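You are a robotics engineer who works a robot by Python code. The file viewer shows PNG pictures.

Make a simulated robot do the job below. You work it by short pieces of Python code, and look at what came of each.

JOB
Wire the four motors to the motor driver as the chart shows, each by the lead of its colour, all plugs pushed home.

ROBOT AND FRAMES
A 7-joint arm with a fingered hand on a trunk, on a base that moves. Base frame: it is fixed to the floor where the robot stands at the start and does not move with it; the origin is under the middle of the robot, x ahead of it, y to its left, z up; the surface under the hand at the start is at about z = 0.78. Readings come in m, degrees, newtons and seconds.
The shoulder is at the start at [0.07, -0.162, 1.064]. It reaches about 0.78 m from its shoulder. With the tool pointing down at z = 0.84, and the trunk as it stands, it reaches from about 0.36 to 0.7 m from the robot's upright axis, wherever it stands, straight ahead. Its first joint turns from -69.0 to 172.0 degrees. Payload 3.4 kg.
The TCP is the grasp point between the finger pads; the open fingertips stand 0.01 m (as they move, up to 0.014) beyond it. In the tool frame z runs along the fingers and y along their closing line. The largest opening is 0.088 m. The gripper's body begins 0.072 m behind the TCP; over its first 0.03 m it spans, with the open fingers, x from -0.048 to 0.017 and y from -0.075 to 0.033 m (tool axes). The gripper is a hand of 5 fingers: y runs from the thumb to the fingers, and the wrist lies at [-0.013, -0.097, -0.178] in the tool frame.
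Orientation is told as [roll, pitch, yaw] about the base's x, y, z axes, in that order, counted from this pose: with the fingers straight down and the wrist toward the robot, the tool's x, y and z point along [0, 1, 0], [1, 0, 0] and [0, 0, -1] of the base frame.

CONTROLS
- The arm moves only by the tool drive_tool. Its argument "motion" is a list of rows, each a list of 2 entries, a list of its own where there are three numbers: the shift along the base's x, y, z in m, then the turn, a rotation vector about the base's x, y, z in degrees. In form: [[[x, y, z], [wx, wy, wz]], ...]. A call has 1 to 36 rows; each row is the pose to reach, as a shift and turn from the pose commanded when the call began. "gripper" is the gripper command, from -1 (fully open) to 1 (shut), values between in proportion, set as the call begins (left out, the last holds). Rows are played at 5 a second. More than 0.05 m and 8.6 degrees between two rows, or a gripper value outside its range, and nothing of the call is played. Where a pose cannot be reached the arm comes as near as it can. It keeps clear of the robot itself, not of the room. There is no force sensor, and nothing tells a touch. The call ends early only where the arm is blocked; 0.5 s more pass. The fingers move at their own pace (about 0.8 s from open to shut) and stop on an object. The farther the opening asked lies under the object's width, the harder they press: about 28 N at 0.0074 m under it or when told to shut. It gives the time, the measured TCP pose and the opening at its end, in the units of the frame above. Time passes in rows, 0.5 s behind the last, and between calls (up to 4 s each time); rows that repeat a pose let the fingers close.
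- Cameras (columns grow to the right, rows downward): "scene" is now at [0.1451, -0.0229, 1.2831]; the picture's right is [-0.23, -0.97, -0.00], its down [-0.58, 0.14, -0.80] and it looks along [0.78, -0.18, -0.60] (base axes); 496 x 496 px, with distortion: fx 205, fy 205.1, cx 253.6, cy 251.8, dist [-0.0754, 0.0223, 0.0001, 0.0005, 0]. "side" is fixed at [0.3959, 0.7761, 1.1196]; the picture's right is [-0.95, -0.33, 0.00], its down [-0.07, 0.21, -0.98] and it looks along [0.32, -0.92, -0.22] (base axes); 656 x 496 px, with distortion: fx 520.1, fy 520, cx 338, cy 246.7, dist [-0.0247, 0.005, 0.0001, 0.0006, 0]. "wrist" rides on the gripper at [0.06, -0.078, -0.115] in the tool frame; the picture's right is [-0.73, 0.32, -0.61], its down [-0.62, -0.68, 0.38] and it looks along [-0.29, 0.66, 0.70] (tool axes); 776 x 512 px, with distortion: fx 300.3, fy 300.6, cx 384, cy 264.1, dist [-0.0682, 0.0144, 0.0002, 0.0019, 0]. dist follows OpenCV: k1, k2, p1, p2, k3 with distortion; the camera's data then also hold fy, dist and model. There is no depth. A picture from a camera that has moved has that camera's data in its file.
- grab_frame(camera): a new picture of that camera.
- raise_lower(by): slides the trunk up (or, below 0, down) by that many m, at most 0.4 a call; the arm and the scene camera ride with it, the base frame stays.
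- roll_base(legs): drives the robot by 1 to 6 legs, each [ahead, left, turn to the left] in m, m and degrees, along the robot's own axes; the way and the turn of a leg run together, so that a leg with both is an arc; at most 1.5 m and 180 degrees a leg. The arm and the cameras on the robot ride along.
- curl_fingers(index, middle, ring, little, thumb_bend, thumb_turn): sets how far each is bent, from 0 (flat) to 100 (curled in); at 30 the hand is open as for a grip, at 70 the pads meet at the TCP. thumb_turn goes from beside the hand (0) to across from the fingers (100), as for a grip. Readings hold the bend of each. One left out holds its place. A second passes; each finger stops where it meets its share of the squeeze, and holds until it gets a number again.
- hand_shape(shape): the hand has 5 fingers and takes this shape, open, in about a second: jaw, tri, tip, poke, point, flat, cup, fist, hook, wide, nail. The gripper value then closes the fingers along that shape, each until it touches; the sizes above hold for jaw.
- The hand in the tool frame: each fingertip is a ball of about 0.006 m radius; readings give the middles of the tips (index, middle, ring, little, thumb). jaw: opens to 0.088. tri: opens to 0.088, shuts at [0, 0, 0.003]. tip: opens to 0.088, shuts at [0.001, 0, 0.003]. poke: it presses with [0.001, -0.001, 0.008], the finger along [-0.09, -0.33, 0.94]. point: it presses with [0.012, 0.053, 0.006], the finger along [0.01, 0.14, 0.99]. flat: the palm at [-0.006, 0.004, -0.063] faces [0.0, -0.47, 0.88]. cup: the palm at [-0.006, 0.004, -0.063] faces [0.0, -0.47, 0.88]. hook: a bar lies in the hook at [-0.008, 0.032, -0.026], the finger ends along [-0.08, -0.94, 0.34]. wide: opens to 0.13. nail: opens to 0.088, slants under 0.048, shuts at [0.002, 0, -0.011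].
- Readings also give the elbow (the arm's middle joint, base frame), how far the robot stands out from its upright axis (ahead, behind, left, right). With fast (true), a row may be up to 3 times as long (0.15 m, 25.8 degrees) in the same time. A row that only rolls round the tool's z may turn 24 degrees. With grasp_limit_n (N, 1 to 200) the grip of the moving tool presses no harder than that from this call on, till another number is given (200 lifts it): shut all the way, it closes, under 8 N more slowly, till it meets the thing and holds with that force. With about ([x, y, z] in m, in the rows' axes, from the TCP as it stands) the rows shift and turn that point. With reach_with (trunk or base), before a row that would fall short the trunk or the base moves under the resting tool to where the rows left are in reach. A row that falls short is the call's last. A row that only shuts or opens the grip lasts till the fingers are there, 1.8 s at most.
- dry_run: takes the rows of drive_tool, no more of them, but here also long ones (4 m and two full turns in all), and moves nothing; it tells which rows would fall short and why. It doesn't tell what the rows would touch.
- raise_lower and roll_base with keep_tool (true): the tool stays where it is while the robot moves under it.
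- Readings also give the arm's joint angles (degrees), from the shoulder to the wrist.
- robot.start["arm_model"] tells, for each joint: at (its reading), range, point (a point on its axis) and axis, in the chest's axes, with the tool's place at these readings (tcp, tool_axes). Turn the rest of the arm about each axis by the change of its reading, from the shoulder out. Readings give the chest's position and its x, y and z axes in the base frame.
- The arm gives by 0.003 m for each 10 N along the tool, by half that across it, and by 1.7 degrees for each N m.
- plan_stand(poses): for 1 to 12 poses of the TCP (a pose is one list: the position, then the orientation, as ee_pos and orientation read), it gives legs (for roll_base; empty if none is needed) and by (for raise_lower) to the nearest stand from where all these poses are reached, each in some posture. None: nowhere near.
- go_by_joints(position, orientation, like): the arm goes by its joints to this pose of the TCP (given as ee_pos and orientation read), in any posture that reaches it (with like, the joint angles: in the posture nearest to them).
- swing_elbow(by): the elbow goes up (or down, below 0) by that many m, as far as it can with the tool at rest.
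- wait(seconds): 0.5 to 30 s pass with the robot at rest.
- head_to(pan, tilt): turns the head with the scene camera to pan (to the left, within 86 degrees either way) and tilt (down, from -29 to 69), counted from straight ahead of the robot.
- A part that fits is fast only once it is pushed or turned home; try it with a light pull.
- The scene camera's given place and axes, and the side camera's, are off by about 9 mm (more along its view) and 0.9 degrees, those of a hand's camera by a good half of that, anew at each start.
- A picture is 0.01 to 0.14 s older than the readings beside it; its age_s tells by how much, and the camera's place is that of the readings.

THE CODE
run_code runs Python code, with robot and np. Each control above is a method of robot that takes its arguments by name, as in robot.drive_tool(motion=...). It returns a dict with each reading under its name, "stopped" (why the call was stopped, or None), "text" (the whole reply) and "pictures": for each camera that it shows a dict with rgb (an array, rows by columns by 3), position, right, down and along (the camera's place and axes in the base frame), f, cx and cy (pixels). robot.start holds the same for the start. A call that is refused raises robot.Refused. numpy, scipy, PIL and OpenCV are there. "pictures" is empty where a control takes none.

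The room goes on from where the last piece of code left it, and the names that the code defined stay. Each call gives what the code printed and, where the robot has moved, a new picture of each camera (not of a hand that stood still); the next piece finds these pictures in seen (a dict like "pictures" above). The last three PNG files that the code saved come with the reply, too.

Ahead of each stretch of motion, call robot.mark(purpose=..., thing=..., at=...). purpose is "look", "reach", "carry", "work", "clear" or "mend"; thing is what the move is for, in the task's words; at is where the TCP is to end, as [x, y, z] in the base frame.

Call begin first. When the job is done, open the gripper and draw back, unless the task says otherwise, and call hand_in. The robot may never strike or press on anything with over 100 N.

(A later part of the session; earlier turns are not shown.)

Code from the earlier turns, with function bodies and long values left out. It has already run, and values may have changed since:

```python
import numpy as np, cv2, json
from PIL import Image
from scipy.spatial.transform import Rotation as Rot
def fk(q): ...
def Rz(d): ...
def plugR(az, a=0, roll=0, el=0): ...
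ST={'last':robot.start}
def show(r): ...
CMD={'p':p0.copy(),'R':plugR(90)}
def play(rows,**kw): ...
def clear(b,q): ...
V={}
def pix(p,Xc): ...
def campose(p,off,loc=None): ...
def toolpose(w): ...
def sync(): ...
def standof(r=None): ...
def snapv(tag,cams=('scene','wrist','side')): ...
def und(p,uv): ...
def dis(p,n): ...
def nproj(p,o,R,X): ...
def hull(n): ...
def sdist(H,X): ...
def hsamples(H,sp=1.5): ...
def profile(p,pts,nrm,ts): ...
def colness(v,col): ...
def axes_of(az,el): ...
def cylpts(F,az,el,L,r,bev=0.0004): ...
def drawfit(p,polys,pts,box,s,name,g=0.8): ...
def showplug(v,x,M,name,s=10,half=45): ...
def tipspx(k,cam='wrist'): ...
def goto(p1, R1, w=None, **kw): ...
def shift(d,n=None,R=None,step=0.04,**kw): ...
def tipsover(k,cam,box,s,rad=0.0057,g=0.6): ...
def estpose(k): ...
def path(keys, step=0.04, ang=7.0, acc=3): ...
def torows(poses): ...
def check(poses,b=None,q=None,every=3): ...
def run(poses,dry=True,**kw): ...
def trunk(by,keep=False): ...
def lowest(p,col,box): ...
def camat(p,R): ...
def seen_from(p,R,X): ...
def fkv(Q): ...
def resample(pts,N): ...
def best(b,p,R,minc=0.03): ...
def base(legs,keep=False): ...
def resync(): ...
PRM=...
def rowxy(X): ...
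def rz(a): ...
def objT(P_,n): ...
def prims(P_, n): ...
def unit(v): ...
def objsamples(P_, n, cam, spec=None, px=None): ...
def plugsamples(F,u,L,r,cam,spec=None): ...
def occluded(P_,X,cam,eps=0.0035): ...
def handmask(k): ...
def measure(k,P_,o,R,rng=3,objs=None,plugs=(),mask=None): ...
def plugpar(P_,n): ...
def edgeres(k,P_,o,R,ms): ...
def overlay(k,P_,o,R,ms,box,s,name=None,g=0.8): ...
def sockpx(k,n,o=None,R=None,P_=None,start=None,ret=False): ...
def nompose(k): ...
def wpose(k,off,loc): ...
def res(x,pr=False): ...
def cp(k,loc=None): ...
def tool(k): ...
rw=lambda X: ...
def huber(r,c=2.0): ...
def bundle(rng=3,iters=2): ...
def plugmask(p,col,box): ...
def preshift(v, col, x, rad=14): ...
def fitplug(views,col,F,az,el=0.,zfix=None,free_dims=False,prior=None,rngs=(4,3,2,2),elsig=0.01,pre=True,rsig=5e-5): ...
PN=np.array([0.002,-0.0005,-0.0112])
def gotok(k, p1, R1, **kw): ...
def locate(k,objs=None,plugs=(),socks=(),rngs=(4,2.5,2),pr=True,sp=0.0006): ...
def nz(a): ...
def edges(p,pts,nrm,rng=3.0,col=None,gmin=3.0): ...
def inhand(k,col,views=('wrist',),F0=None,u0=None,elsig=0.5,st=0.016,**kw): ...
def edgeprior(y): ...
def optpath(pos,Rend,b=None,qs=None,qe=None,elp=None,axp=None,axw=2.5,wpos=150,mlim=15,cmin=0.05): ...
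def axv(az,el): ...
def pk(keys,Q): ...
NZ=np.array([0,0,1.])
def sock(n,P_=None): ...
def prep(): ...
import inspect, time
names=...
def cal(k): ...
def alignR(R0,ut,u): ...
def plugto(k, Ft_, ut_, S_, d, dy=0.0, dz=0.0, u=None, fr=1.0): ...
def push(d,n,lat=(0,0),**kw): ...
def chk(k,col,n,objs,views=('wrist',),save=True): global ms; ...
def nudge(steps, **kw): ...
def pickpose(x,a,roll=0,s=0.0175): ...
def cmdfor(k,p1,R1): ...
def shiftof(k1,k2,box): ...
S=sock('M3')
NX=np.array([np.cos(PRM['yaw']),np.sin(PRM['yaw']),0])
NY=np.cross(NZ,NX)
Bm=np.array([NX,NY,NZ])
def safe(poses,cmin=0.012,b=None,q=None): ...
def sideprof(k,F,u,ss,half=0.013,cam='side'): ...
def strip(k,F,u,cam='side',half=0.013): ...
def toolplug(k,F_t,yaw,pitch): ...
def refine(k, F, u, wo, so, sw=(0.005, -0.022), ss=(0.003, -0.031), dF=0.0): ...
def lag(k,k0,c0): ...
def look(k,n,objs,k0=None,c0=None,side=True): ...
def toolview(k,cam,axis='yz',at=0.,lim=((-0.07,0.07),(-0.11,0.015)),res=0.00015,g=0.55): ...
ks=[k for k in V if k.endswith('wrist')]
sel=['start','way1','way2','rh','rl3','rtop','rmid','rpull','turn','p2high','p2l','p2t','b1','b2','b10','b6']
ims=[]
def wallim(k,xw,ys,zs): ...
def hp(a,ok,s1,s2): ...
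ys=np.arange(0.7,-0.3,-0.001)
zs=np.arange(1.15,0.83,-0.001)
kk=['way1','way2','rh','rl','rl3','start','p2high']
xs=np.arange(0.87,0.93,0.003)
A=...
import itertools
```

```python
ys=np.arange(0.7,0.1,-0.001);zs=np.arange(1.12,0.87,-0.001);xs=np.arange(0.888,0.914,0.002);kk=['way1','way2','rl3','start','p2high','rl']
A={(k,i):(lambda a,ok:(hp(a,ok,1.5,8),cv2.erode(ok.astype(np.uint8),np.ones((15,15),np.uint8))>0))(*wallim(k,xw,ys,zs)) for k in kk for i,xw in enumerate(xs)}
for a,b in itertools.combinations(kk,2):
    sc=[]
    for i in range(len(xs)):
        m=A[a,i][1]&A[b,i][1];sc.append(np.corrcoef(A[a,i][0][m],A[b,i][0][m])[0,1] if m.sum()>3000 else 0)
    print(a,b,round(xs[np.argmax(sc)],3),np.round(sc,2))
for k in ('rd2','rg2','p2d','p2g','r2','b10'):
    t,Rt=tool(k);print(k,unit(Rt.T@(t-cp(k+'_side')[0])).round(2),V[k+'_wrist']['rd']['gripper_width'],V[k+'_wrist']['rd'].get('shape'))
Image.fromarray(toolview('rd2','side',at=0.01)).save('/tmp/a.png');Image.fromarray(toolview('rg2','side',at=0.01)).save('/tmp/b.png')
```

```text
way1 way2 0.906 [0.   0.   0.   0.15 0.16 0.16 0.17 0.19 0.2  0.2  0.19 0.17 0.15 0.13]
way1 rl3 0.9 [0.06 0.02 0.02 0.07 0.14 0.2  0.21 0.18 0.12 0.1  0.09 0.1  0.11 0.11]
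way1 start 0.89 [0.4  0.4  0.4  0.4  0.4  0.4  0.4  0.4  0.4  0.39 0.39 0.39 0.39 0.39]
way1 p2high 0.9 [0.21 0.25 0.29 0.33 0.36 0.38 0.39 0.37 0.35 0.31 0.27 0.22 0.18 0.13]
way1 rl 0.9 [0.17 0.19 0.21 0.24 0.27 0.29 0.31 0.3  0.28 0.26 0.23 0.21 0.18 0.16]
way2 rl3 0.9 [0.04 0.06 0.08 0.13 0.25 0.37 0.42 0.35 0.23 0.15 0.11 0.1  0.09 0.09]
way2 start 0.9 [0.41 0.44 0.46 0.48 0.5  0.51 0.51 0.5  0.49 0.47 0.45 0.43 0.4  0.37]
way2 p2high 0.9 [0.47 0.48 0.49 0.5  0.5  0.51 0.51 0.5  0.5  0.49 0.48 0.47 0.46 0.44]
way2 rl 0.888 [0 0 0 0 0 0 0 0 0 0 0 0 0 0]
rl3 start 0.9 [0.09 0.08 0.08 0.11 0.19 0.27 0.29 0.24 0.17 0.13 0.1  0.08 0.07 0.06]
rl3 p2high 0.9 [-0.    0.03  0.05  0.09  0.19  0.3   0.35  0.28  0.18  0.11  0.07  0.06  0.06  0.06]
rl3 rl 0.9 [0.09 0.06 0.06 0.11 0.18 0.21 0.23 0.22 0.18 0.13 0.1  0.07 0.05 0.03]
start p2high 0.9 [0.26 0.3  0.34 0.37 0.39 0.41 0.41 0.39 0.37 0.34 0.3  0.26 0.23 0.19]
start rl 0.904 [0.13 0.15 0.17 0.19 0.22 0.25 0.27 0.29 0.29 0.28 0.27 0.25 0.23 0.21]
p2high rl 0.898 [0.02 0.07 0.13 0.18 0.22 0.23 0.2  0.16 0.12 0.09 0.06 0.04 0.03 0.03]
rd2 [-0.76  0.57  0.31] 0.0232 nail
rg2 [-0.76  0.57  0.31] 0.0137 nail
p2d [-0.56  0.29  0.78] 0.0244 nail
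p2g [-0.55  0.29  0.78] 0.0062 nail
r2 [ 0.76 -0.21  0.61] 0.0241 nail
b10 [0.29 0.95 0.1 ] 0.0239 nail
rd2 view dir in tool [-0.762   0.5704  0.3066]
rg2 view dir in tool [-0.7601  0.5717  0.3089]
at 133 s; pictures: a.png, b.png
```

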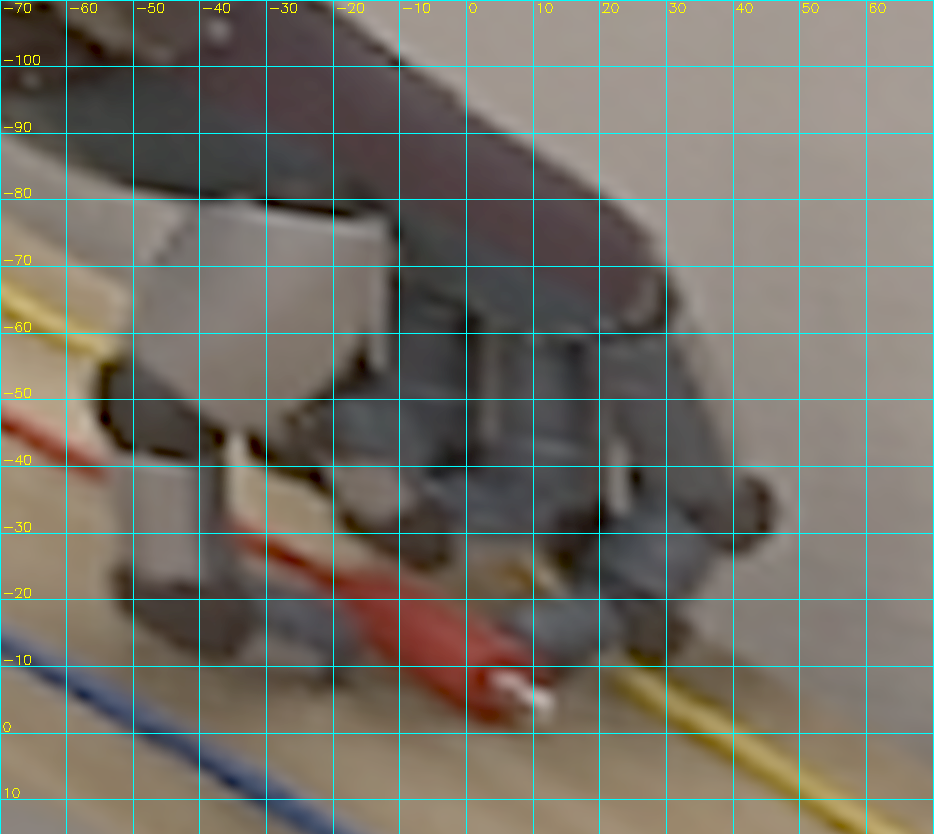

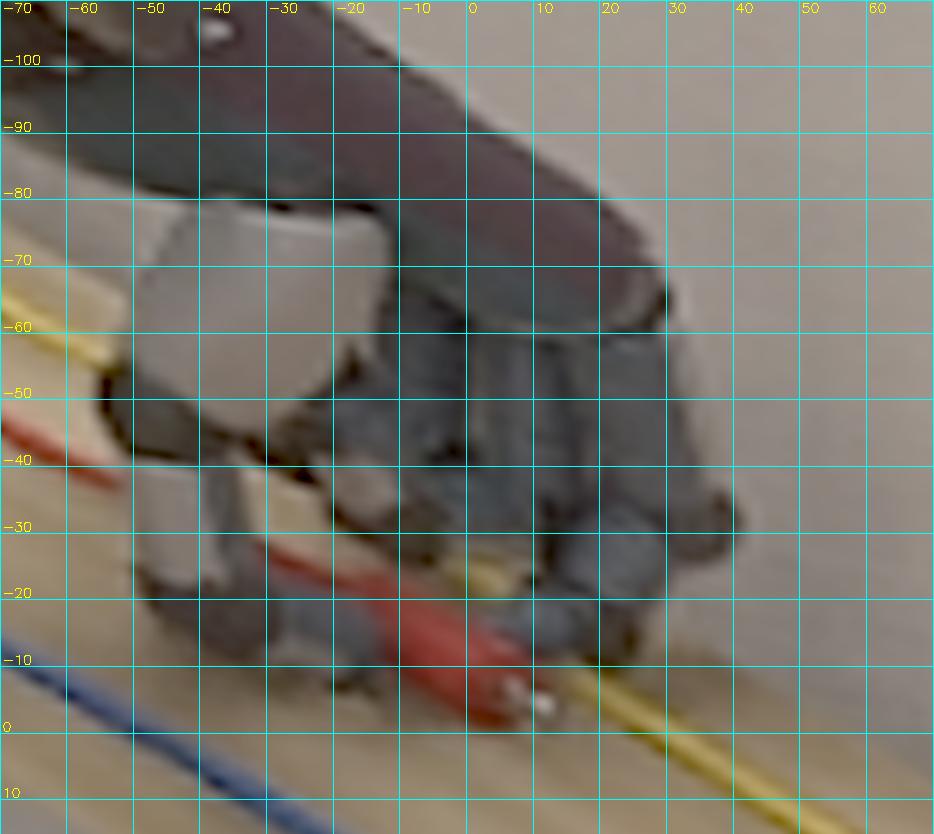

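```python
XW=0.900
for k in ('rh2','rl3','rtop','rmid','rpull','turn'):
    rd=V[k+'_wrist']['rd'];t,Rt=tool(k);u=Rt@np.array([0.97,0,0.24]);print(k,t.round(3),rd['orientation'],rd['joint angles'],rd['chest position'],rd['robot x, y, heading'],np.degrees([np.arctan2(u[1],u[0]),np.arcsin(u[2])]).round(0))
F,u,_,_=plugpar(PRM,'yL');XY=np.r_[F,np.arctan2(u[1],u[0])]
b0=standof()
for cz in (1.0,1.05,1.1,1.15,1.2,1.25):
    out=[]
    for a_ in (5,10,15,20):
        p,R=pickpose(XY,a_,-5,0.0195);bb=best((b0[0],b0[1],b0[2],cz),p,R);out.append(None if bb is None else (round(bb[0]),bb[1].round(0).astype(int).tolist(),float(round(bb[3],2))))
    print(cz,out)
```

```text
rh2 [0.834 0.022 0.816] [5.7, -0.1, -7.7] [94.3, 24.1, -116.6, 63.1, -106.2, 42.6, -116.9] [0.1546, 0.1502, 1.0649] [0.153, 0.1527, -0.2] [82. -8.]
rl3 [0.834 0.02  1.192] [4.7, 0.4, -7.6] [93.8, 23.6, -116.9, 62.4, -106.2, 42.8, -117.4] [0.1542, 0.15, 1.4479] [0.153, 0.1527, -0.2] [83. -9.]
rtop [0.499 0.241 1.599] [83.7, -0.1, 25.2] [114.5, 45.5, -82.2, 126.1, -83.6, 15.9, -71.5] [0.154, 0.1506, 1.4498] [0.153, 0.1527, -0.2] [116.  70.]
rmid [0.504 0.    1.053] [2.8, 40.5, -70.7] [79.8, 53.4, -123.5, 118.8, -119.1, 54.0, -31.9] [0.1545, 0.1484, 1.4514] [0.153, 0.1527, -0.2] [27. -8.]
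rpull [ 0.505 -0.235  0.933] [5.2, 22.1, -89.8] [61.6, 62.7, -123.0, 87.8, -132.1, 41.5, -29.8] [0.1533, 0.1482, 1.448] [0.153, 0.1527, -0.2] [ 4. -8.]
turn [0.671 0.082 0.932] [5.2, 21.9, -49.9] [61.6, 62.7, -123.0, 87.8, -132.1, 41.6, -29.7] [0.1557, 0.1505, 1.4487] [0.1528, 0.1504, 39.5] [43. -8.]
1.0 [(27, [95, 43, -115, 62, -119, 54, -98], 0.19), (30, [96, 46, -117, 65, -119, 49, -94], 0.18), (34, [94, 49, -113, 67, -121, 46, -92], 0.18), (38, [91, 52, -108, 69, -124, 43, -90], 0.17)]
1.05 [(31, [88, 42, -113, 58, -123, 50, -95], 0.19), (34, [86, 45, -109, 61, -125, 47, -93], 0.19), (37, [87, 47, -110, 63, -126, 42, -89], 0.18), (36, [86, 49, -111, 65, -127, 37, -85], 0.18)]
1.1 [(36, [81, 39, -111, 52, -125, 45, -94], 0.2), (36, [79, 42, -107, 54, -128, 42, -91], 0.19), (34, [79, 44, -108, 57, -130, 37, -87], 0.19), (33, [81, 45, -114, 58, -130, 31, -79], 0.19)]
1.15 [(37, [73, 33, -110, 40, -125, 39, -95], 0.21), (36, [74, 36, -111, 44, -127, 35, -90], 0.21), (35, [73, 38, -111, 46, -129, 30, -84], 0.21), (32, [73, 40, -112, 48, -132, 25, -78], 0.2)]
1.2 [None, (17, [67, 24, -126, 19, -99, 22, -103], 0.24), (24, [67, 28, -123, 26, -109, 18, -93], 0.23), (26, [66, 30, -119, 28, -117, 14, -86], 0.23)]
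1.25 [None, None, None, None]
at 133 s; pictures: none, as the robot has not moved
```

```python
def release(lg,g=0.57,back=0.03,up=0.05):
    robot.mark(purpose='clear',thing=THING,at=[float(v) for v in CMD['p']-NX*back+NZ*up])
    lg=np.array(lg,float);nudge([tuple(-lg*f)+(0,0) for f in (0.5,1.0)])
    p0,R0=CMD['p'].copy(),CMD['R'].copy();upv=-R0[:,2]
    poses=[(p0,R0),(p0+upv*0.008-NX*0.002,R0),(p0+upv*up*0.5-NX*back*0.3,R0),(p0+upv*up-NX*back*0.7,R0)]
    return play(torows(poses),gripper=g)
THING='red lead'
r=release((8.2,2.6,-1.5),back=0.02,up=0.05);show(r)
snapv('r12');ms=locate('r12',['DRV','EL'],socks=('M2','M4'))
Image.fromarray(np.vstack([strip('r12',S,NX,'wrist'),strip('r12',S,NX)])).save('/tmp/a.png')
pg,Rg=pickpose(XY,15,-5,0.0195);print(pg,Bm@pg)
ph=pg-NX*0.022+NZ*(0.175+0.04)
keys=[(CMD['p']+[0.012,0.02,0.06],CMD['R']),(np.array([0.66,0.04,0.99]),plugR(35,14,-3)),(ph,Rg)]
poses=path(keys,step=0.045,ang=8);print(len(poses));check(poses);print(safe(poses));print(robot.dry_run(motion=torows(poses))['text'])
```

```text
stopped None
time_s 135.9
ee_pos [0.5096, -0.1366, 0.8666]
orientation [12.9, -3.0, -101.9]
gripper_width 0.0203
bend [71.0, 93.0, 95.0, 96.0, 50.0, 100.0]
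fingertips [[0.0015, 0.016, -0.0105], [-0.0071, -0.003, -0.04], [-0.0212, -0.0056, -0.0459], [-0.03, -0.0071, -0.052], [0.0015, -0.0169, -0.0119]]
joint angles [41.1, 81.2, -120.2, 116.5, -143.9, 74.7, 33.5]
elbow [0.5289, -0.1374, 1.2594]
robot x, y, heading [0.1527, 0.1504, 39.4]
chest position [0.1556, 0.1495, 1.3243]
locate r12_wrist [0.37 0.79 0.71] [0.15 0.05 0.01] sd [0.19 0.12 0.17] n 179 med 0.52
[0.896  0.2852 0.7753] [0.8581 0.3845 0.7753]
17
0 [ 0.511 -0.132  0.881] [  38.   84. -115.  120. -144.   77.   32.] jump 5 el [ 0.53 -0.15  1.27] (-0.0, 'hand') n 53
1 [ 0.515 -0.124  0.908] [  69.   87. -142.  125. -142.   80.   30.] jump 30 el [ 0.53 -0.15  1.29] (-0.01, 'hand') n 45
2 [ 0.533 -0.1    0.941] [ -64.  101.   -6.  130. -135.   80.   33.] jump 135 el [ 0.55 -0.13  1.32] (0.021, 'hand') n 44
3 [ 0.556 -0.072  0.96 ] [ -63.  109.   -7.  133. -134.   79.   33.] jump 9 el [ 0.58 -0.09  1.34] (0.061, 'hand') n 30
6 [ 0.619 -0.005  0.985] [ -61.  123.   -5.  134. -140.   75.   23.] jump 5 el [ 0.6  -0.03  1.38] (0.166, 'hand') n 37
9 [0.698 0.084 0.99 ] [ -62.  138.   -1.  123. -144.   61.   11.] jump 6 el [0.61 0.04 1.4 ] (0.305, 'fore') n 30
12 [0.787 0.186 0.99 ] [  27.   57.  -39.  101. -162.   80.  -78.] jump 93 el [ 0.55 -0.06  1.17] (0.16, 'upper') n 78
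15 [0.865 0.277 0.99 ] [  43.   42.  -41.   71. -159.   61. -106.] jump 9 el [0.57 0.04 1.16] (0.226, 'upper') n 119
16 [0.874 0.288 0.99 ] [  46.   40.  -43.   66. -157.   57. -109.] jump 5 el [0.58 0.05 1.17] (0.238, 'upper') n 122
chart clearance (-0.01, 'hand', 1) end q [  46.   40.  -43.   66. -157.   57. -109.]
False
would fall short: row 3, 4, 5, 6, 7, 8, 9, 10, 11, 12, 13, 14, 15, 16, 17 (row 3: joint 6 at its end (1 is at the shoulder); short by 0.04 m and 2.0 degrees; another posture of the arm reaches the last pose; with reach_with the robot looks for a place from which the rows are in reach)
fingertips at the last pose, as now bent (base frame): [[0.89, 0.286, 1.002], [0.868, 0.271, 1.026], [0.863, 0.257, 1.028], [0.861, 0.247, 1.031], [0.857, 0.288, 1.0]]
at 136 s; pictures: scene, wrist, side, a.png
```

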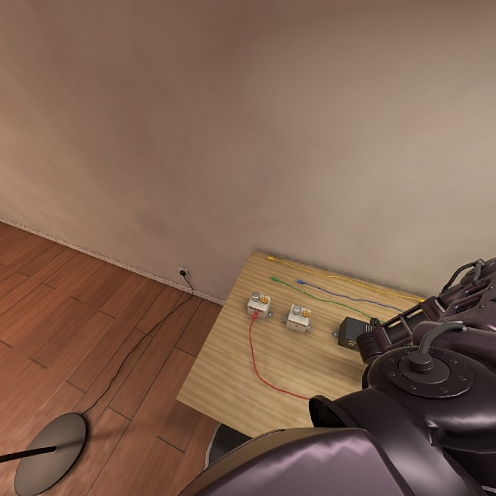

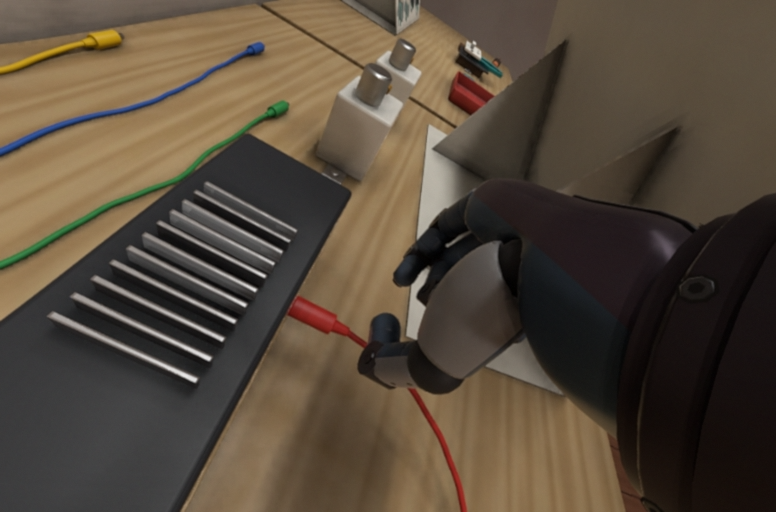

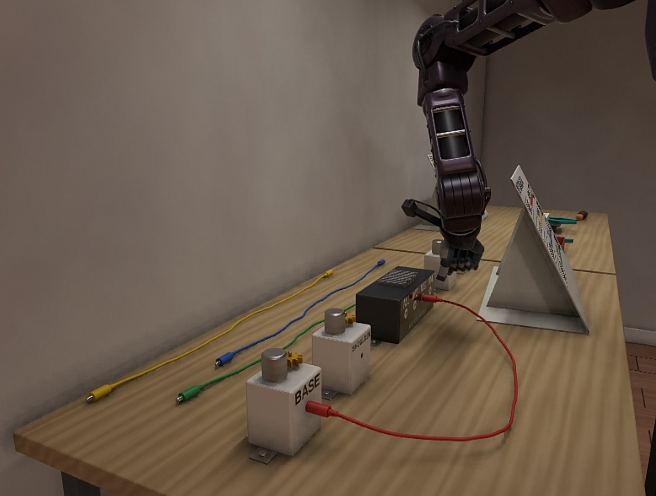

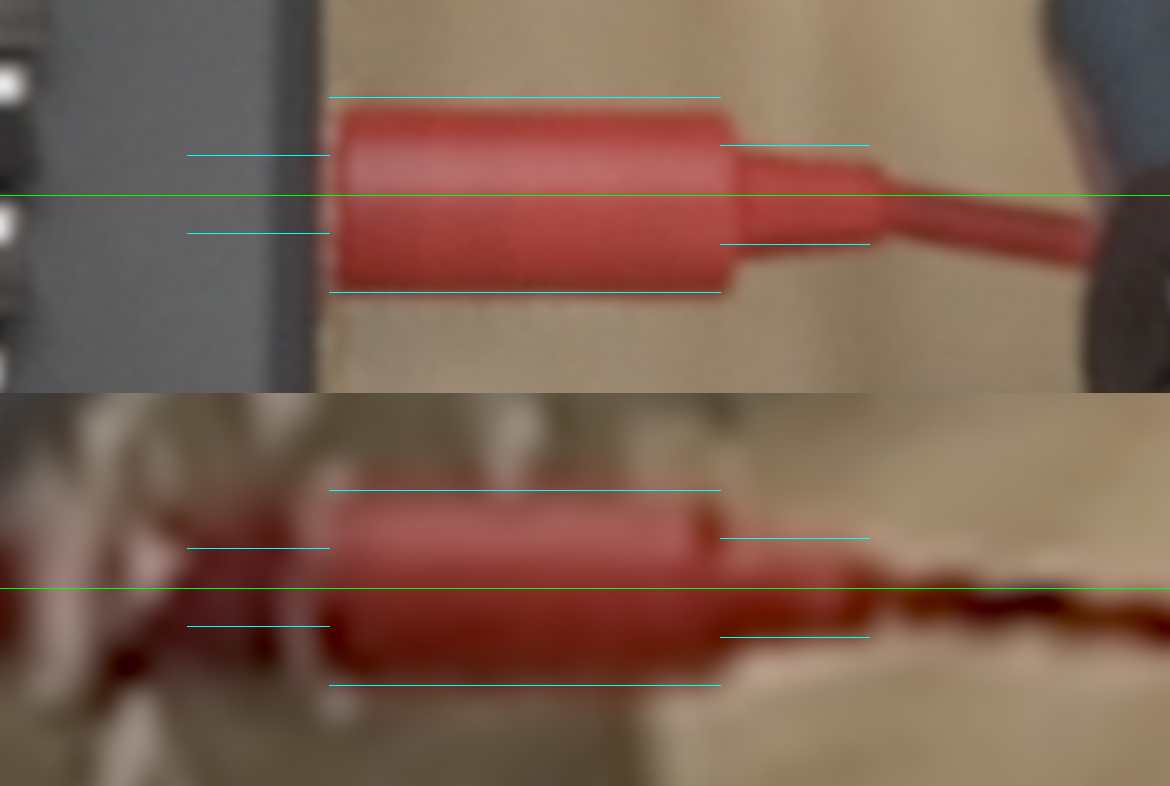

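```python
print(shiftof('r1_side','r12_side',(530,200,600,345)));print(clear(standof(),np.array(ST['last']['joint angles'])))
b=standof();blow=(b[0],b[1],b[2],b[3]-0.175)
qe=best(b,ph,Rg)[1];print(qe)
pos=resample([CMD['p']+[0.008,0.04,0.018],np.array([0.57,0.0,0.94]),np.array([0.70,0.13,0.985]),ph],10)
keys,Q=optpath(pos,Rg,qe=qe,cmin=0.03,mlim=12);pk(keys,Q)
poses=path(keys,step=0.045,ang=8);print(len(poses));check(poses);print(safe(poses,0.0));print(robot.dry_run(motion=torows(poses))['text'])
```

```text
((-0.018605606908174366, -0.015996245869615677), 0.9972505338324441)
(0.006, 'hand')
[  83.1442   45.091  -117.7075   66.3656 -135.552    38.7826  -72.6007]
[ 0.525 -0.078  0.887] [  50.   85. -118.  123. -137.   71.   36.] az,el [149.  -5.]
[ 0.545 -0.036  0.917] [  58.   88. -116.  128. -132.   73.   38.] az,el [144.  -4.]
[0.575 0.009 0.94 ] [  65.   86. -114.  129. -127.   76.   40.] az,el [142.  -5.]
[0.613 0.052 0.958] [  71.   80. -112.  127. -124.   81.   42.] az,el [141.  -7.]
[0.656 0.094 0.972] [  75.   72. -110.  120. -123.   85.   44.] az,el [140. -12.]
[0.7   0.134 0.979] [  77.   63. -110.  110. -122.   88.   46.] az,el [138. -18.]
[0.742 0.173 0.983] [  78.   52. -110.   98. -124.   91.   49.] az,el [134. -25.]
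[0.783 0.212 0.987] [  78.   42. -111.   83. -126.   91.   51.] az,el [128. -32.]
[0.825 0.249 0.994] [  75.   32. -101.   59. -122.   89.   45.] az,el [116. -26.]
[0.874 0.288 0.99 ] [  75.   24.  -67.   12. -100.   92.   21.] az,el [87.  6.]
42
0 [ 0.509 -0.136  0.865] [  47.   80. -128.  117. -147.   75.   35.] jump 8 el [ 0.54 -0.14  1.26] (0.009, 'hand') n 63
3 [ 0.509 -0.135  0.865] [-38.  -5.  42. 119. -21. -69.  92.] jump 163 el [ 0.17 -0.03  1.07] (0.029, 'hand') n 56
6 [ 0.509 -0.135  0.865] [-51.   1.  36. 118. -16. -49.  89.] jump 7 el [ 0.15 -0.09  1.11] (0.053, 'fore') n 69
9 [ 0.509 -0.134  0.866] [-61.   9.  32. 113. -14. -27.  84.] jump 7 el [ 0.16 -0.14  1.16] (0.012, 'fore') n 65
12 [ 0.51  -0.132  0.866] [-65.  13.  34. 106.  36.  -7.  25.] jump 42 el [ 0.17 -0.16  1.18] (-0.027, 'fore') n 58
13 [ 0.51  -0.131  0.866] [-61.  10.  41. 103.  88. -16. -36.] jump 61 el [ 0.16 -0.15  1.16] (-0.036, 'fore') n 56
15 [ 0.51  -0.129  0.867] [-58.  11.  46.  97. 105. -32. -63.] jump 10 el [ 0.18 -0.15  1.15] (-0.048, 'fore') n 50
18 [ 0.512 -0.122  0.87 ] [-54.  17.  49.  91. 108. -52. -81.] jump 7 el [ 0.21 -0.16  1.14] (-0.043, 'fore') n 40
21 [ 0.529 -0.067  0.895] [-54.  23.  45.  99. 105. -56. -80.] jump 8 el [ 0.24 -0.17  1.15] (-0.021, 'fore') n 33
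24 [0.595 0.033 0.95 ] [-45.  22.  42. 112.  96. -46. -63.] jump 6 el [ 0.26 -0.15  1.11] (0.016, 'fore') n 64
27 [0.688 0.123 0.978] [-25.  25.  31. 112.  69. -41. -47.] jump 11 el [ 0.33 -0.1   1.07] (0.051, 'fore') n 68
30 [0.78  0.209 0.987] [ -1.  15.  21. 100.  44. -32. -54.] jump 7 el [0.38 0.01 1.03] (0.128, 'upper') n 101
33 [0.839 0.261 0.994] [ 20.  -5.  34.  87.  19. -27. -48.] jump 8 el [0.4  0.16 1.04] (0.261, 'upper') n 130
36 [0.865 0.281 0.993] [ 41. -17.  56.  79.  -9. -30. -35.] jump 10 el [0.43 0.25 1.11] (0.317, 'upper') n 99
39 [0.874 0.287 0.991] [ 57. -15.  71.  70. -32. -42. -17.] jump 6 el [0.48 0.27 1.17] (0.326, 'upper') n 115
41 [0.874 0.288 0.99 ] [ 61. -12.  74.  66. -37. -47. -12.] jump 2 el [0.5  0.27 1.18] (0.326, 'upper') n 122
chart clearance (-0.05, 'fore', 19) end q [ 61. -12.  74.  66. -37. -47. -12.]
False
Traceback (most recent call last):
  File "code104", line 6, in <module>
    poses=path(keys,step=0.045,ang=8);print(len(poses));check(poses);print(safe(poses,0.0));print(robot.dry_run(motion=torows(poses))['text'])
                                                                                                  ~~~~~~~~~~~~~^^^^^^^^^^^^^^^^^^^^^^
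Refused: the rows must be a list of 1 to 36 entries
at 136 s; pictures: none, as the robot has not moved
```

```python
print(robot.start['arm_model'])
import types,builtins
used={}
for n,f in list(globals().items()):
    if isinstance(f,types.FunctionType):
        def names(c):
            s=set(c.co_names)
            for k in c.co_consts:
                if isinstance(k,types.CodeType): s|=names(k)
            return s
        import dis as _dis
        def gl(c):
            s={i.argval for i in _dis.get_instructions(c) if i.opname=='LOAD_GLOBAL'}
            for k in c.co_consts:
                if isinstance(k,types.CodeType): s|=gl(k)
            return s
        for g in gl(f.__code__):
            if g in globals() and not isinstance(globals()[g],(types.FunctionType,types.ModuleType,type)): used.setdefault(g,[]).append(n)
print({k:v[:4] for k,v in used.items()})
```

```text
{'at': [142.78, -0.06, -92.65, 116.16, -76.86, 80.78, -65.21], 'range': [[-66.0, 170.0], [-23.0, 147.0], [-147.0, 147.0], [2.0, 144.0], [-164.0, 164.0], [-81.0, 81.0], [-172.0, 172.0]], 'point': [[0.0697, -0.0946, 0.0001], [0.0697, -0.1611, 0.0001], [0.1257, -0.161, 0.0739], [0.2575, -0.1322, 0.2453], [0.2539, -0.0447, 0.2338], [0.2123, 0.1143, 0.1668], [0.2454, 0.1143, 0.1229]], 'axis': [[0.0, -1.0, 0.0005], [0.7965, -0.0003, -0.6047], [0.6047, 0.0014, 0.7965], [-0.7957, 0.0466, 0.6039], [-0.2341, 0.896, -0.3775], [-0.7249, -0.4195, -0.5463], [0.602, -0.0004, -0.7985]], 'slides': [False, False, False, False, False, False, False], 'tcp': [0.3092, 0.1268, -0.011], 'tool_axes': [[0.0, 1.0, -0.0005], [1.0, 0.0, 0.0002], [0.0002, -0.0005, -1.0]]}
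{'robot': ['avg', 'snap', 'play', 'sync'], 'AX': ['fk', 'fkv'], 'q0': ['fk', 'fkv'], 'T0': ['fk', 'fkv'], 'PT': ['fk', 'fkv'], 'R0': ['fk', 'fkv'], 'RD': ['ori2R', 'R2ori'], 'RNG': ['ik', 'iks', 'margin', 'aik'], 'ST': ['pose', 'snap', 'play', 'standof'], 'LOG': ['snap'], 'CMD': ['line_rows', 'play', 'sync', 'shift'], 'rng': ['iks'], 'HAND': ['spheres'], 'CHT': ['clear', 'armclear', 'optpath'], '_q4': ['aik'], '_d': ['aik'], 'SH': ['aik', 'armclear'], 'PSI': ['aik'], 'E0': ['aik'], 'Wz': ['aik'], 'WT': ['aik', 'armclear'], 'Rzz': ['aik'], 'OBS': ['res', 'ob'], 'wv': ['res'], 'CAMR': ['res', 'toolpose', 'camat', 'nompose'], 'V': ['res', 'snapv', 'cp', 'cal'], 'D0': ['res', 'bundle'], 'CAMT': ['res', 'toolpose', 'camat', 'nompose'], 'TIPOBS': ['res', 'bundle'], 'OFF': ['cp', 'bundle', 'locate', 'prep'], 'LOC': ['cp', 'tool', 'bundle', 'locate'], 'GAM': ['edges', 'edges0'], 'TH': ['cylpts'], 'PL': ['fitplug', 'showplug'], 'SPH': ['tipsover'], 'HM': ['seen_from'], 'UP': ['optpath', 'inhand', 'look', 'pk'], 'HR': ['optpath'], 'HC': ['optpath'], 'PRM': ['sock', 'sockpx', 'bundle', 'locate'], 'BE': ['objsamples'], 'OBJ': ['occluded', 'measure'], 'HMd': ['handmask'], 'HM2': ['handmask'], 'PLUGS': ['measure', 'edgeres', 'overlay'], 'NOM': ['wpose'], 'SOCKV': ['bundle', 'prep'], 'SIGP': ['bundle'], 'BV': ['bundle'], 'PRM0': ['bundle'], 'NX': ['look', 'plugto', 'push', 'wallim'], 'Bm': ['look', 'chk', 'nudge', 'lag'], 'Ft': ['look', 'chk'], 'NZ': ['plugto', 'push', 'nudge', 'wallim'], 'NY': ['plugto', 'push', 'nudge', 'wallim'], 'PN': ['pickpose'], 'THING': ['release']}
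at 136 s; pictures: none, as the robot has not moved
```

```python
_RT0=Rot.from_matrix(np.array(robot.start['arm_model']['tool_axes']).T).as_matrix()
for fn in (fk,fkv): exec(inspect.getsource(fn).replace('R@R0','R@_RT0'),globals())
qn=np.array(ST['last']['joint angles']);b=standof();t_,R_,_,_=fk(qn);print(Rz(b[2])@t_+[b[0],b[1],b[3]],np.degrees(Rot.from_matrix(Rz(b[2])@R_@CMD['R'].T).magnitude()),clear(b,qn))
keys,Q=optpath(pos,Rg,qe=qe,cmin=0.03,mlim=12);pk(keys,Q)
poses=path(keys,step=0.045,ang=8);print(len(poses));check(poses);print(safe(poses));print(robot.dry_run(motion=torows(poses[:36]))['text'])
```

```text
[ 0.5099 -0.1377  0.8665] 0.2639188255261499 (0.091, 'hand')
[ 0.521 -0.084  0.889] [  48.   88. -117.  124. -140.   70.   22.] az,el [-8. -1.]
[ 0.545 -0.037  0.918] [  54.   93. -114.  129. -137.   67.   11.] az,el [-1. -2.]
[0.575 0.007 0.943] [  60.   95. -111.  130. -135.   64.    0.] az,el [ 8. -0.]
[0.612 0.049 0.962] [  66.   94. -109.  128. -134.   61.  -11.] az,el [18.  4.]
[0.655 0.089 0.977] [  71.   90. -108.  123. -133.   58.  -22.] az,el [28. 10.]
[0.699 0.129 0.985] [  74.   84. -107.  116. -133.   55.  -33.] az,el [40. 14.]
[0.741 0.169 0.987] [  77.   76. -108.  107. -133.   52.  -43.] az,el [52. 16.]
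[0.785 0.209 0.989] [  79.   67. -109.   96. -134.   48.  -54.] az,el [65. 16.]
[0.83  0.249 0.989] [  81.   57. -111.   82. -135.   44.  -65.] az,el [77. 13.]
[0.874 0.288 0.99 ] [  81.   46. -113.   66. -137.   40.  -75.] az,el [87.  6.]
18
0 [ 0.51  -0.125  0.869] [  37.   83. -113.  118. -144.   74.   31.] jump 7 el [ 0.53 -0.15  1.27] (0.094, 'hand') n 61
2 [ 0.527 -0.07   0.897] [  16.   90.  -82.  126. -139.   69.   19.] jump 44 el [ 0.52 -0.16  1.3 ] (0.12, 'hand') n 48
3 [ 0.544 -0.038  0.917] [  13.   93.  -74.  129. -137.   65.   13.] jump 8 el [ 0.52 -0.16  1.31] (0.141, 'hand') n 57
6 [0.611 0.047 0.961] [  16.   94.  -61.  128. -134.   59.   -7.] jump 15 el [ 0.52 -0.16  1.33] (0.206, 'fore') n 72
8 [0.666 0.099 0.979] [  13.   88.  -47.  122. -133.   59.  -26.] jump 30 el [ 0.53 -0.15  1.3 ] (0.215, 'fore') n 80
9 [0.694 0.124 0.984] [   9.   82.  -36.  117. -133.   62.  -39.] jump 13 el [ 0.53 -0.14  1.27] (0.191, 'upper') n 82
12 [0.774 0.199 0.988] [  30.   64.  -42.   98. -139.   65.  -71.] jump 10 el [ 0.56 -0.08  1.2 ] (0.171, 'upper') n 91
15 [0.852 0.268 0.99 ] [  45.   48.  -49.   75. -150.   59.  -98.] jump 8 el [0.58 0.01 1.18] (0.222, 'upper') n 120
17 [0.874 0.288 0.99 ] [  50.   43.  -52.   66. -154.   55. -104.] jump 3 el [0.59 0.04 1.18] (0.244, 'upper') n 122
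chart clearance (0.094, 'hand', 0) end q [  50.   43.  -52.   66. -154.   55. -104.]
True
every row is in reach
fingertips at the last pose, as now bent (base frame): [[0.89, 0.286, 1.002], [0.868, 0.271, 1.026], [0.863, 0.257, 1.028], [0.861, 0.247, 1.031], [0.857, 0.288, 1.0]]
at 136 s; pictures: scene, wrist, side
```

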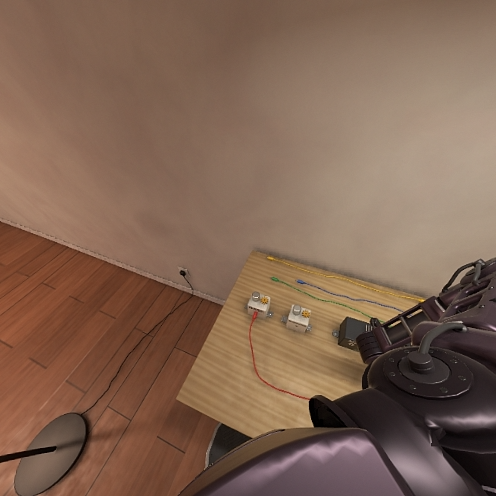

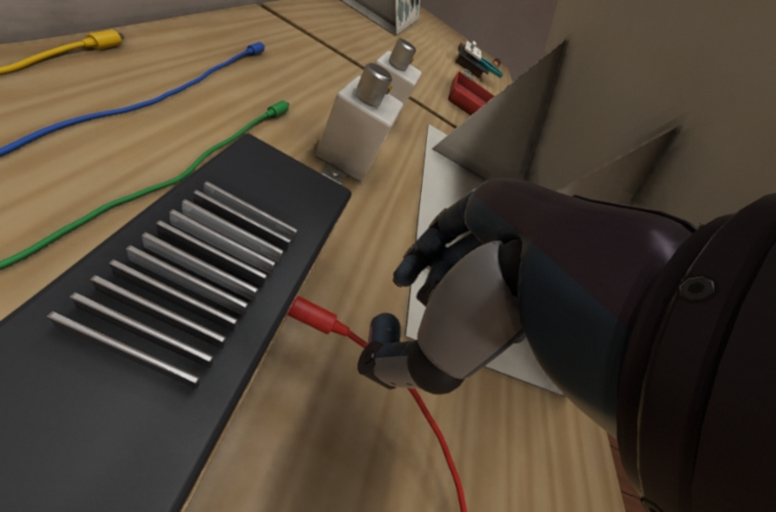

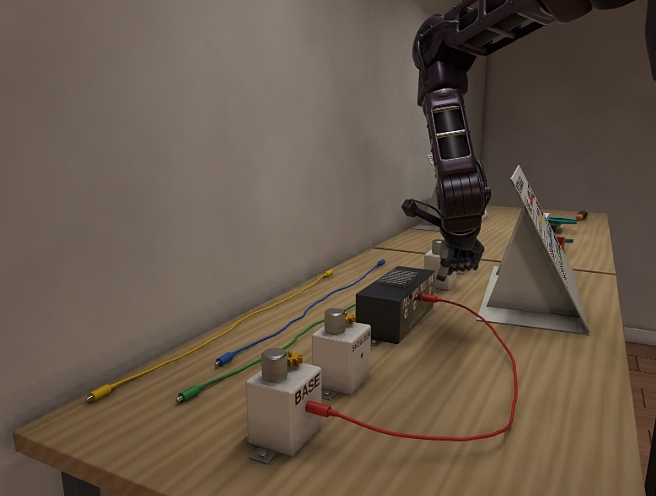

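```python
THING='yellow lead'
robot.mark(purpose='reach',thing=THING,at=[float(v) for v in pg])
r=run(poses,gripper=0.6);show(r)
if not r['stopped']:
    r=trunk(-0.175);show(r)
    snapv('y1');ms=locate('y1',['BASE','SH'])
    x,M,rm=fitplug(['y1_wrist','y1_side'],'yellow',XY[:3],XY[3],zfix=0.7865);print(x[:3],np.degrees(x[3]),rm,XY)
    x1,M1_,rm=fitplug(['y1_wrist'],'yellow',XY[:3],XY[3],zfix=0.7865);print(x1[:3],np.degrees(x1[3]),rm)
    showplug('y1_wrist',x1,M1_[0],'/tmp/a.png',s=8)
```

```text
stopped None
time_s 140.6
ee_pos [0.8758, 0.2894, 0.9897]
orientation [15.0, -4.7, -5.3]
gripper_width 0.0173
bend [71.0, 93.0, 95.0, 96.0, 50.0, 100.0]
fingertips [[0.0027, 0.0143, -0.0102], [-0.0071, -0.003, -0.04], [-0.0212, -0.0056, -0.0459], [-0.0306, -0.0065, -0.0513], [0.0026, -0.0142, -0.0127]]
joint angles [74.1, 47.6, -99.5, 66.1, -139.1, 44.0, -82.1]
elbow [0.6129, 0.0511, 1.2565]
robot x, y, heading [0.1528, 0.1504, 39.5]
chest position [0.1563, 0.1507, 1.324]
stopped None
time_s 143.3
ee_pos [0.8757, 0.2864, 0.8154]
orientation [15.0, -4.8, -5.3]
gripper_width 0.0173
bend [71.0, 93.0, 95.0, 96.0, 50.0, 100.0]
fingertips [[0.0027, 0.0143, -0.0102], [-0.0071, -0.003, -0.04], [-0.0212, -0.0056, -0.0459], [-0.0306, -0.0065, -0.0513], [0.0026, -0.0142, -0.0127]]
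joint angles [75.1, 47.6, -101.4, 66.3, -138.7, 43.5, -81.2]
elbow [0.6117, 0.0489, 1.0829]
robot x, y, heading [0.1528, 0.1504, 39.4]
chest position [0.1546, 0.1505, 1.1498]
locate y1_wrist [0. 0. 0.] [0. 0. 0.] sd [0.6 0.6 0.6] n 0 med 0.0
[0.8973 0.3032 0.7865] 82.91232211598579 [0.3, 0.52] [0.8962 0.3037 0.7866 1.4787]
[0.8974 0.3032 0.7865] 82.31253801409264 [0.35]
at 143 s; pictures: scene, wrist, side, a.png
```

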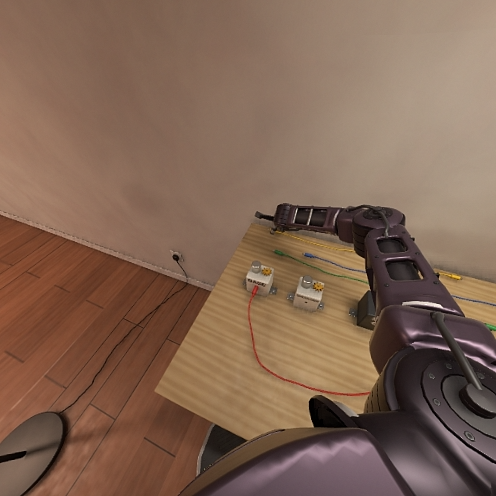

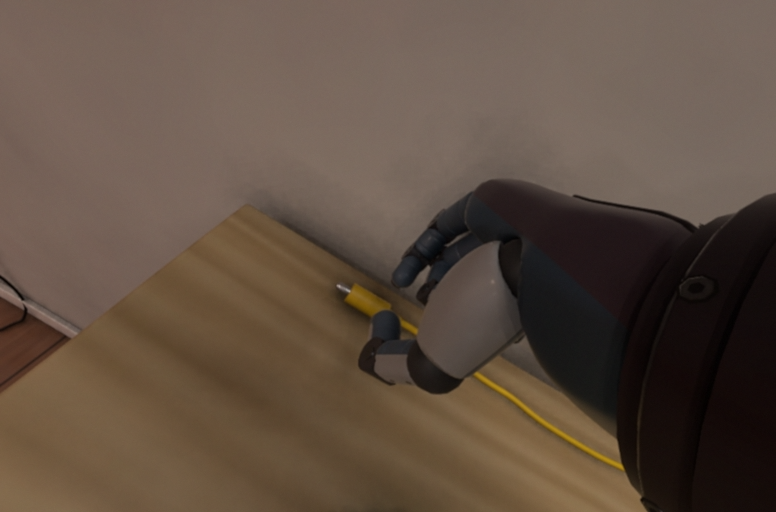

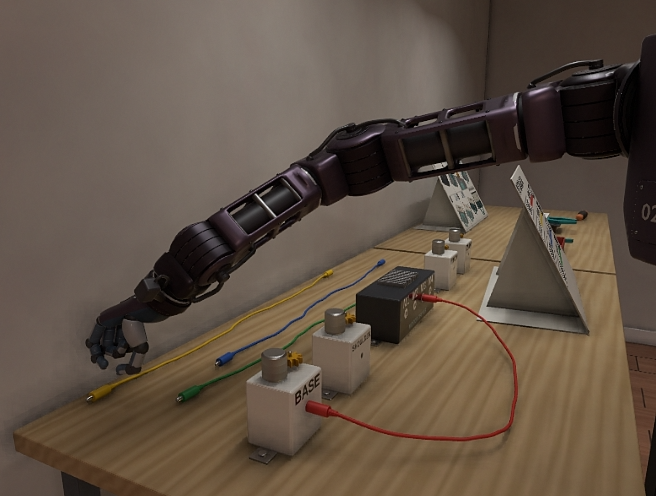

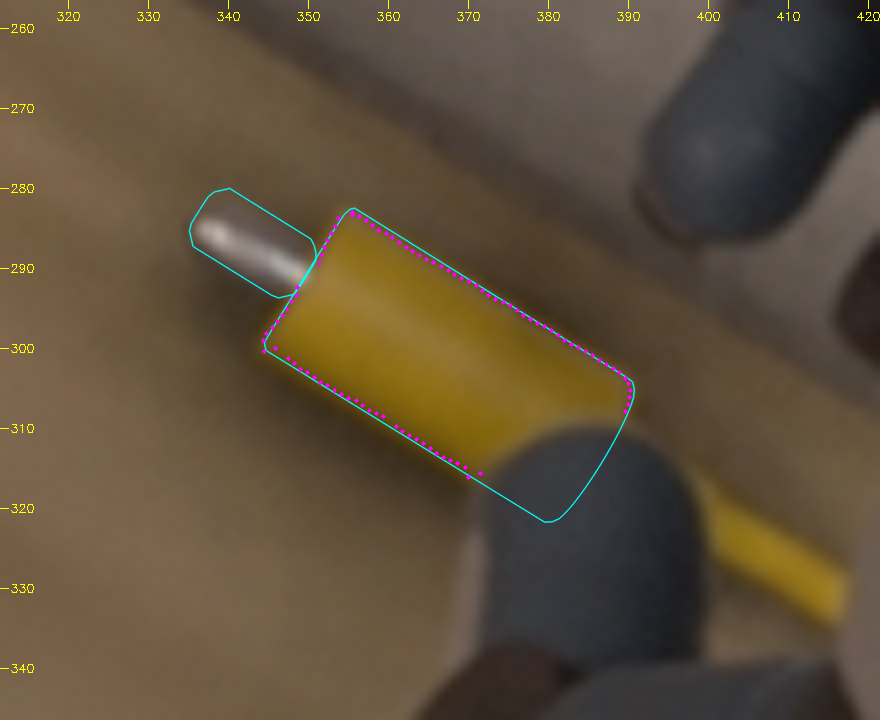

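```python
XP=x1.copy();XP[3]=np.radians(83.0)
pg,Rg=pickpose(XP,15,-5,0.0195);pg[2]-=0.0012;pg-=NX*0.0005
pc,Rc=cmdfor('y1',pg,Rg);d=CMD['p']-pc;print(Bm@d)
dh=d*[1,1,0]
poses=[(pc+dh*0.55+NZ*0.031,Rc),(pc+dh*0.1+NZ*0.021,Rc),(pc+NZ*0.012,Rc),(pc+NZ*0.004,Rc),(pc,Rc)]
r=run(poses);show(r)
def tview(k,col,a=15,s=0.0195):
    snapv(k);ua=np.array([np.cos(np.radians(a)),0,np.sin(np.radians(a))])
    x,M,F_,u_=inhand(k,col,('wrist',),PN+ua*s,ua,elsig=0.01,zfix=0.7865);showplug(k+'_wrist',x,M[0],'/tmp/a.png',s=6,half=60);return x,F_,u_
x,F_,u_=tview('y2','yellow');print(tool('y2')[0]-pg)
```

```text
[-0.0216  0.0002  0.0413]
stopped None
time_s 144.8
ee_pos [0.8952, 0.2871, 0.775]
orientation [15.2, -5.4, -6.8]
gripper_width 0.017
bend [72.0, 93.0, 95.0, 96.0, 50.0, 100.0]
fingertips [[0.0014, 0.0142, -0.0109], [-0.0071, -0.003, -0.04], [-0.0212, -0.0056, -0.0459], [-0.0306, -0.0065, -0.0513], [0.0026, -0.0142, -0.0127]]
joint angles [69.9, 40.4, -101.1, 49.9, -136.7, 35.3, -83.4]
elbow [0.6081, 0.0851, 1.0548]
robot x, y, heading [0.1527, 0.1504, 39.5]
chest position [0.1528, 0.1512, 1.148]
y2 ('wrist',) F [0.896  0.3036 0.7865] az,el [84.   0.1] | tool F [ 0.0187  0.0008 -0.0062] yaw,pitch [-0.8 15. ] pinch at 0.0168 [ 0.001  -0.0106] [0.17] r 0.00643
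[-0.0019  0.0026  0.0015]
at 145 s; pictures: scene, wrist, side, a.png
```

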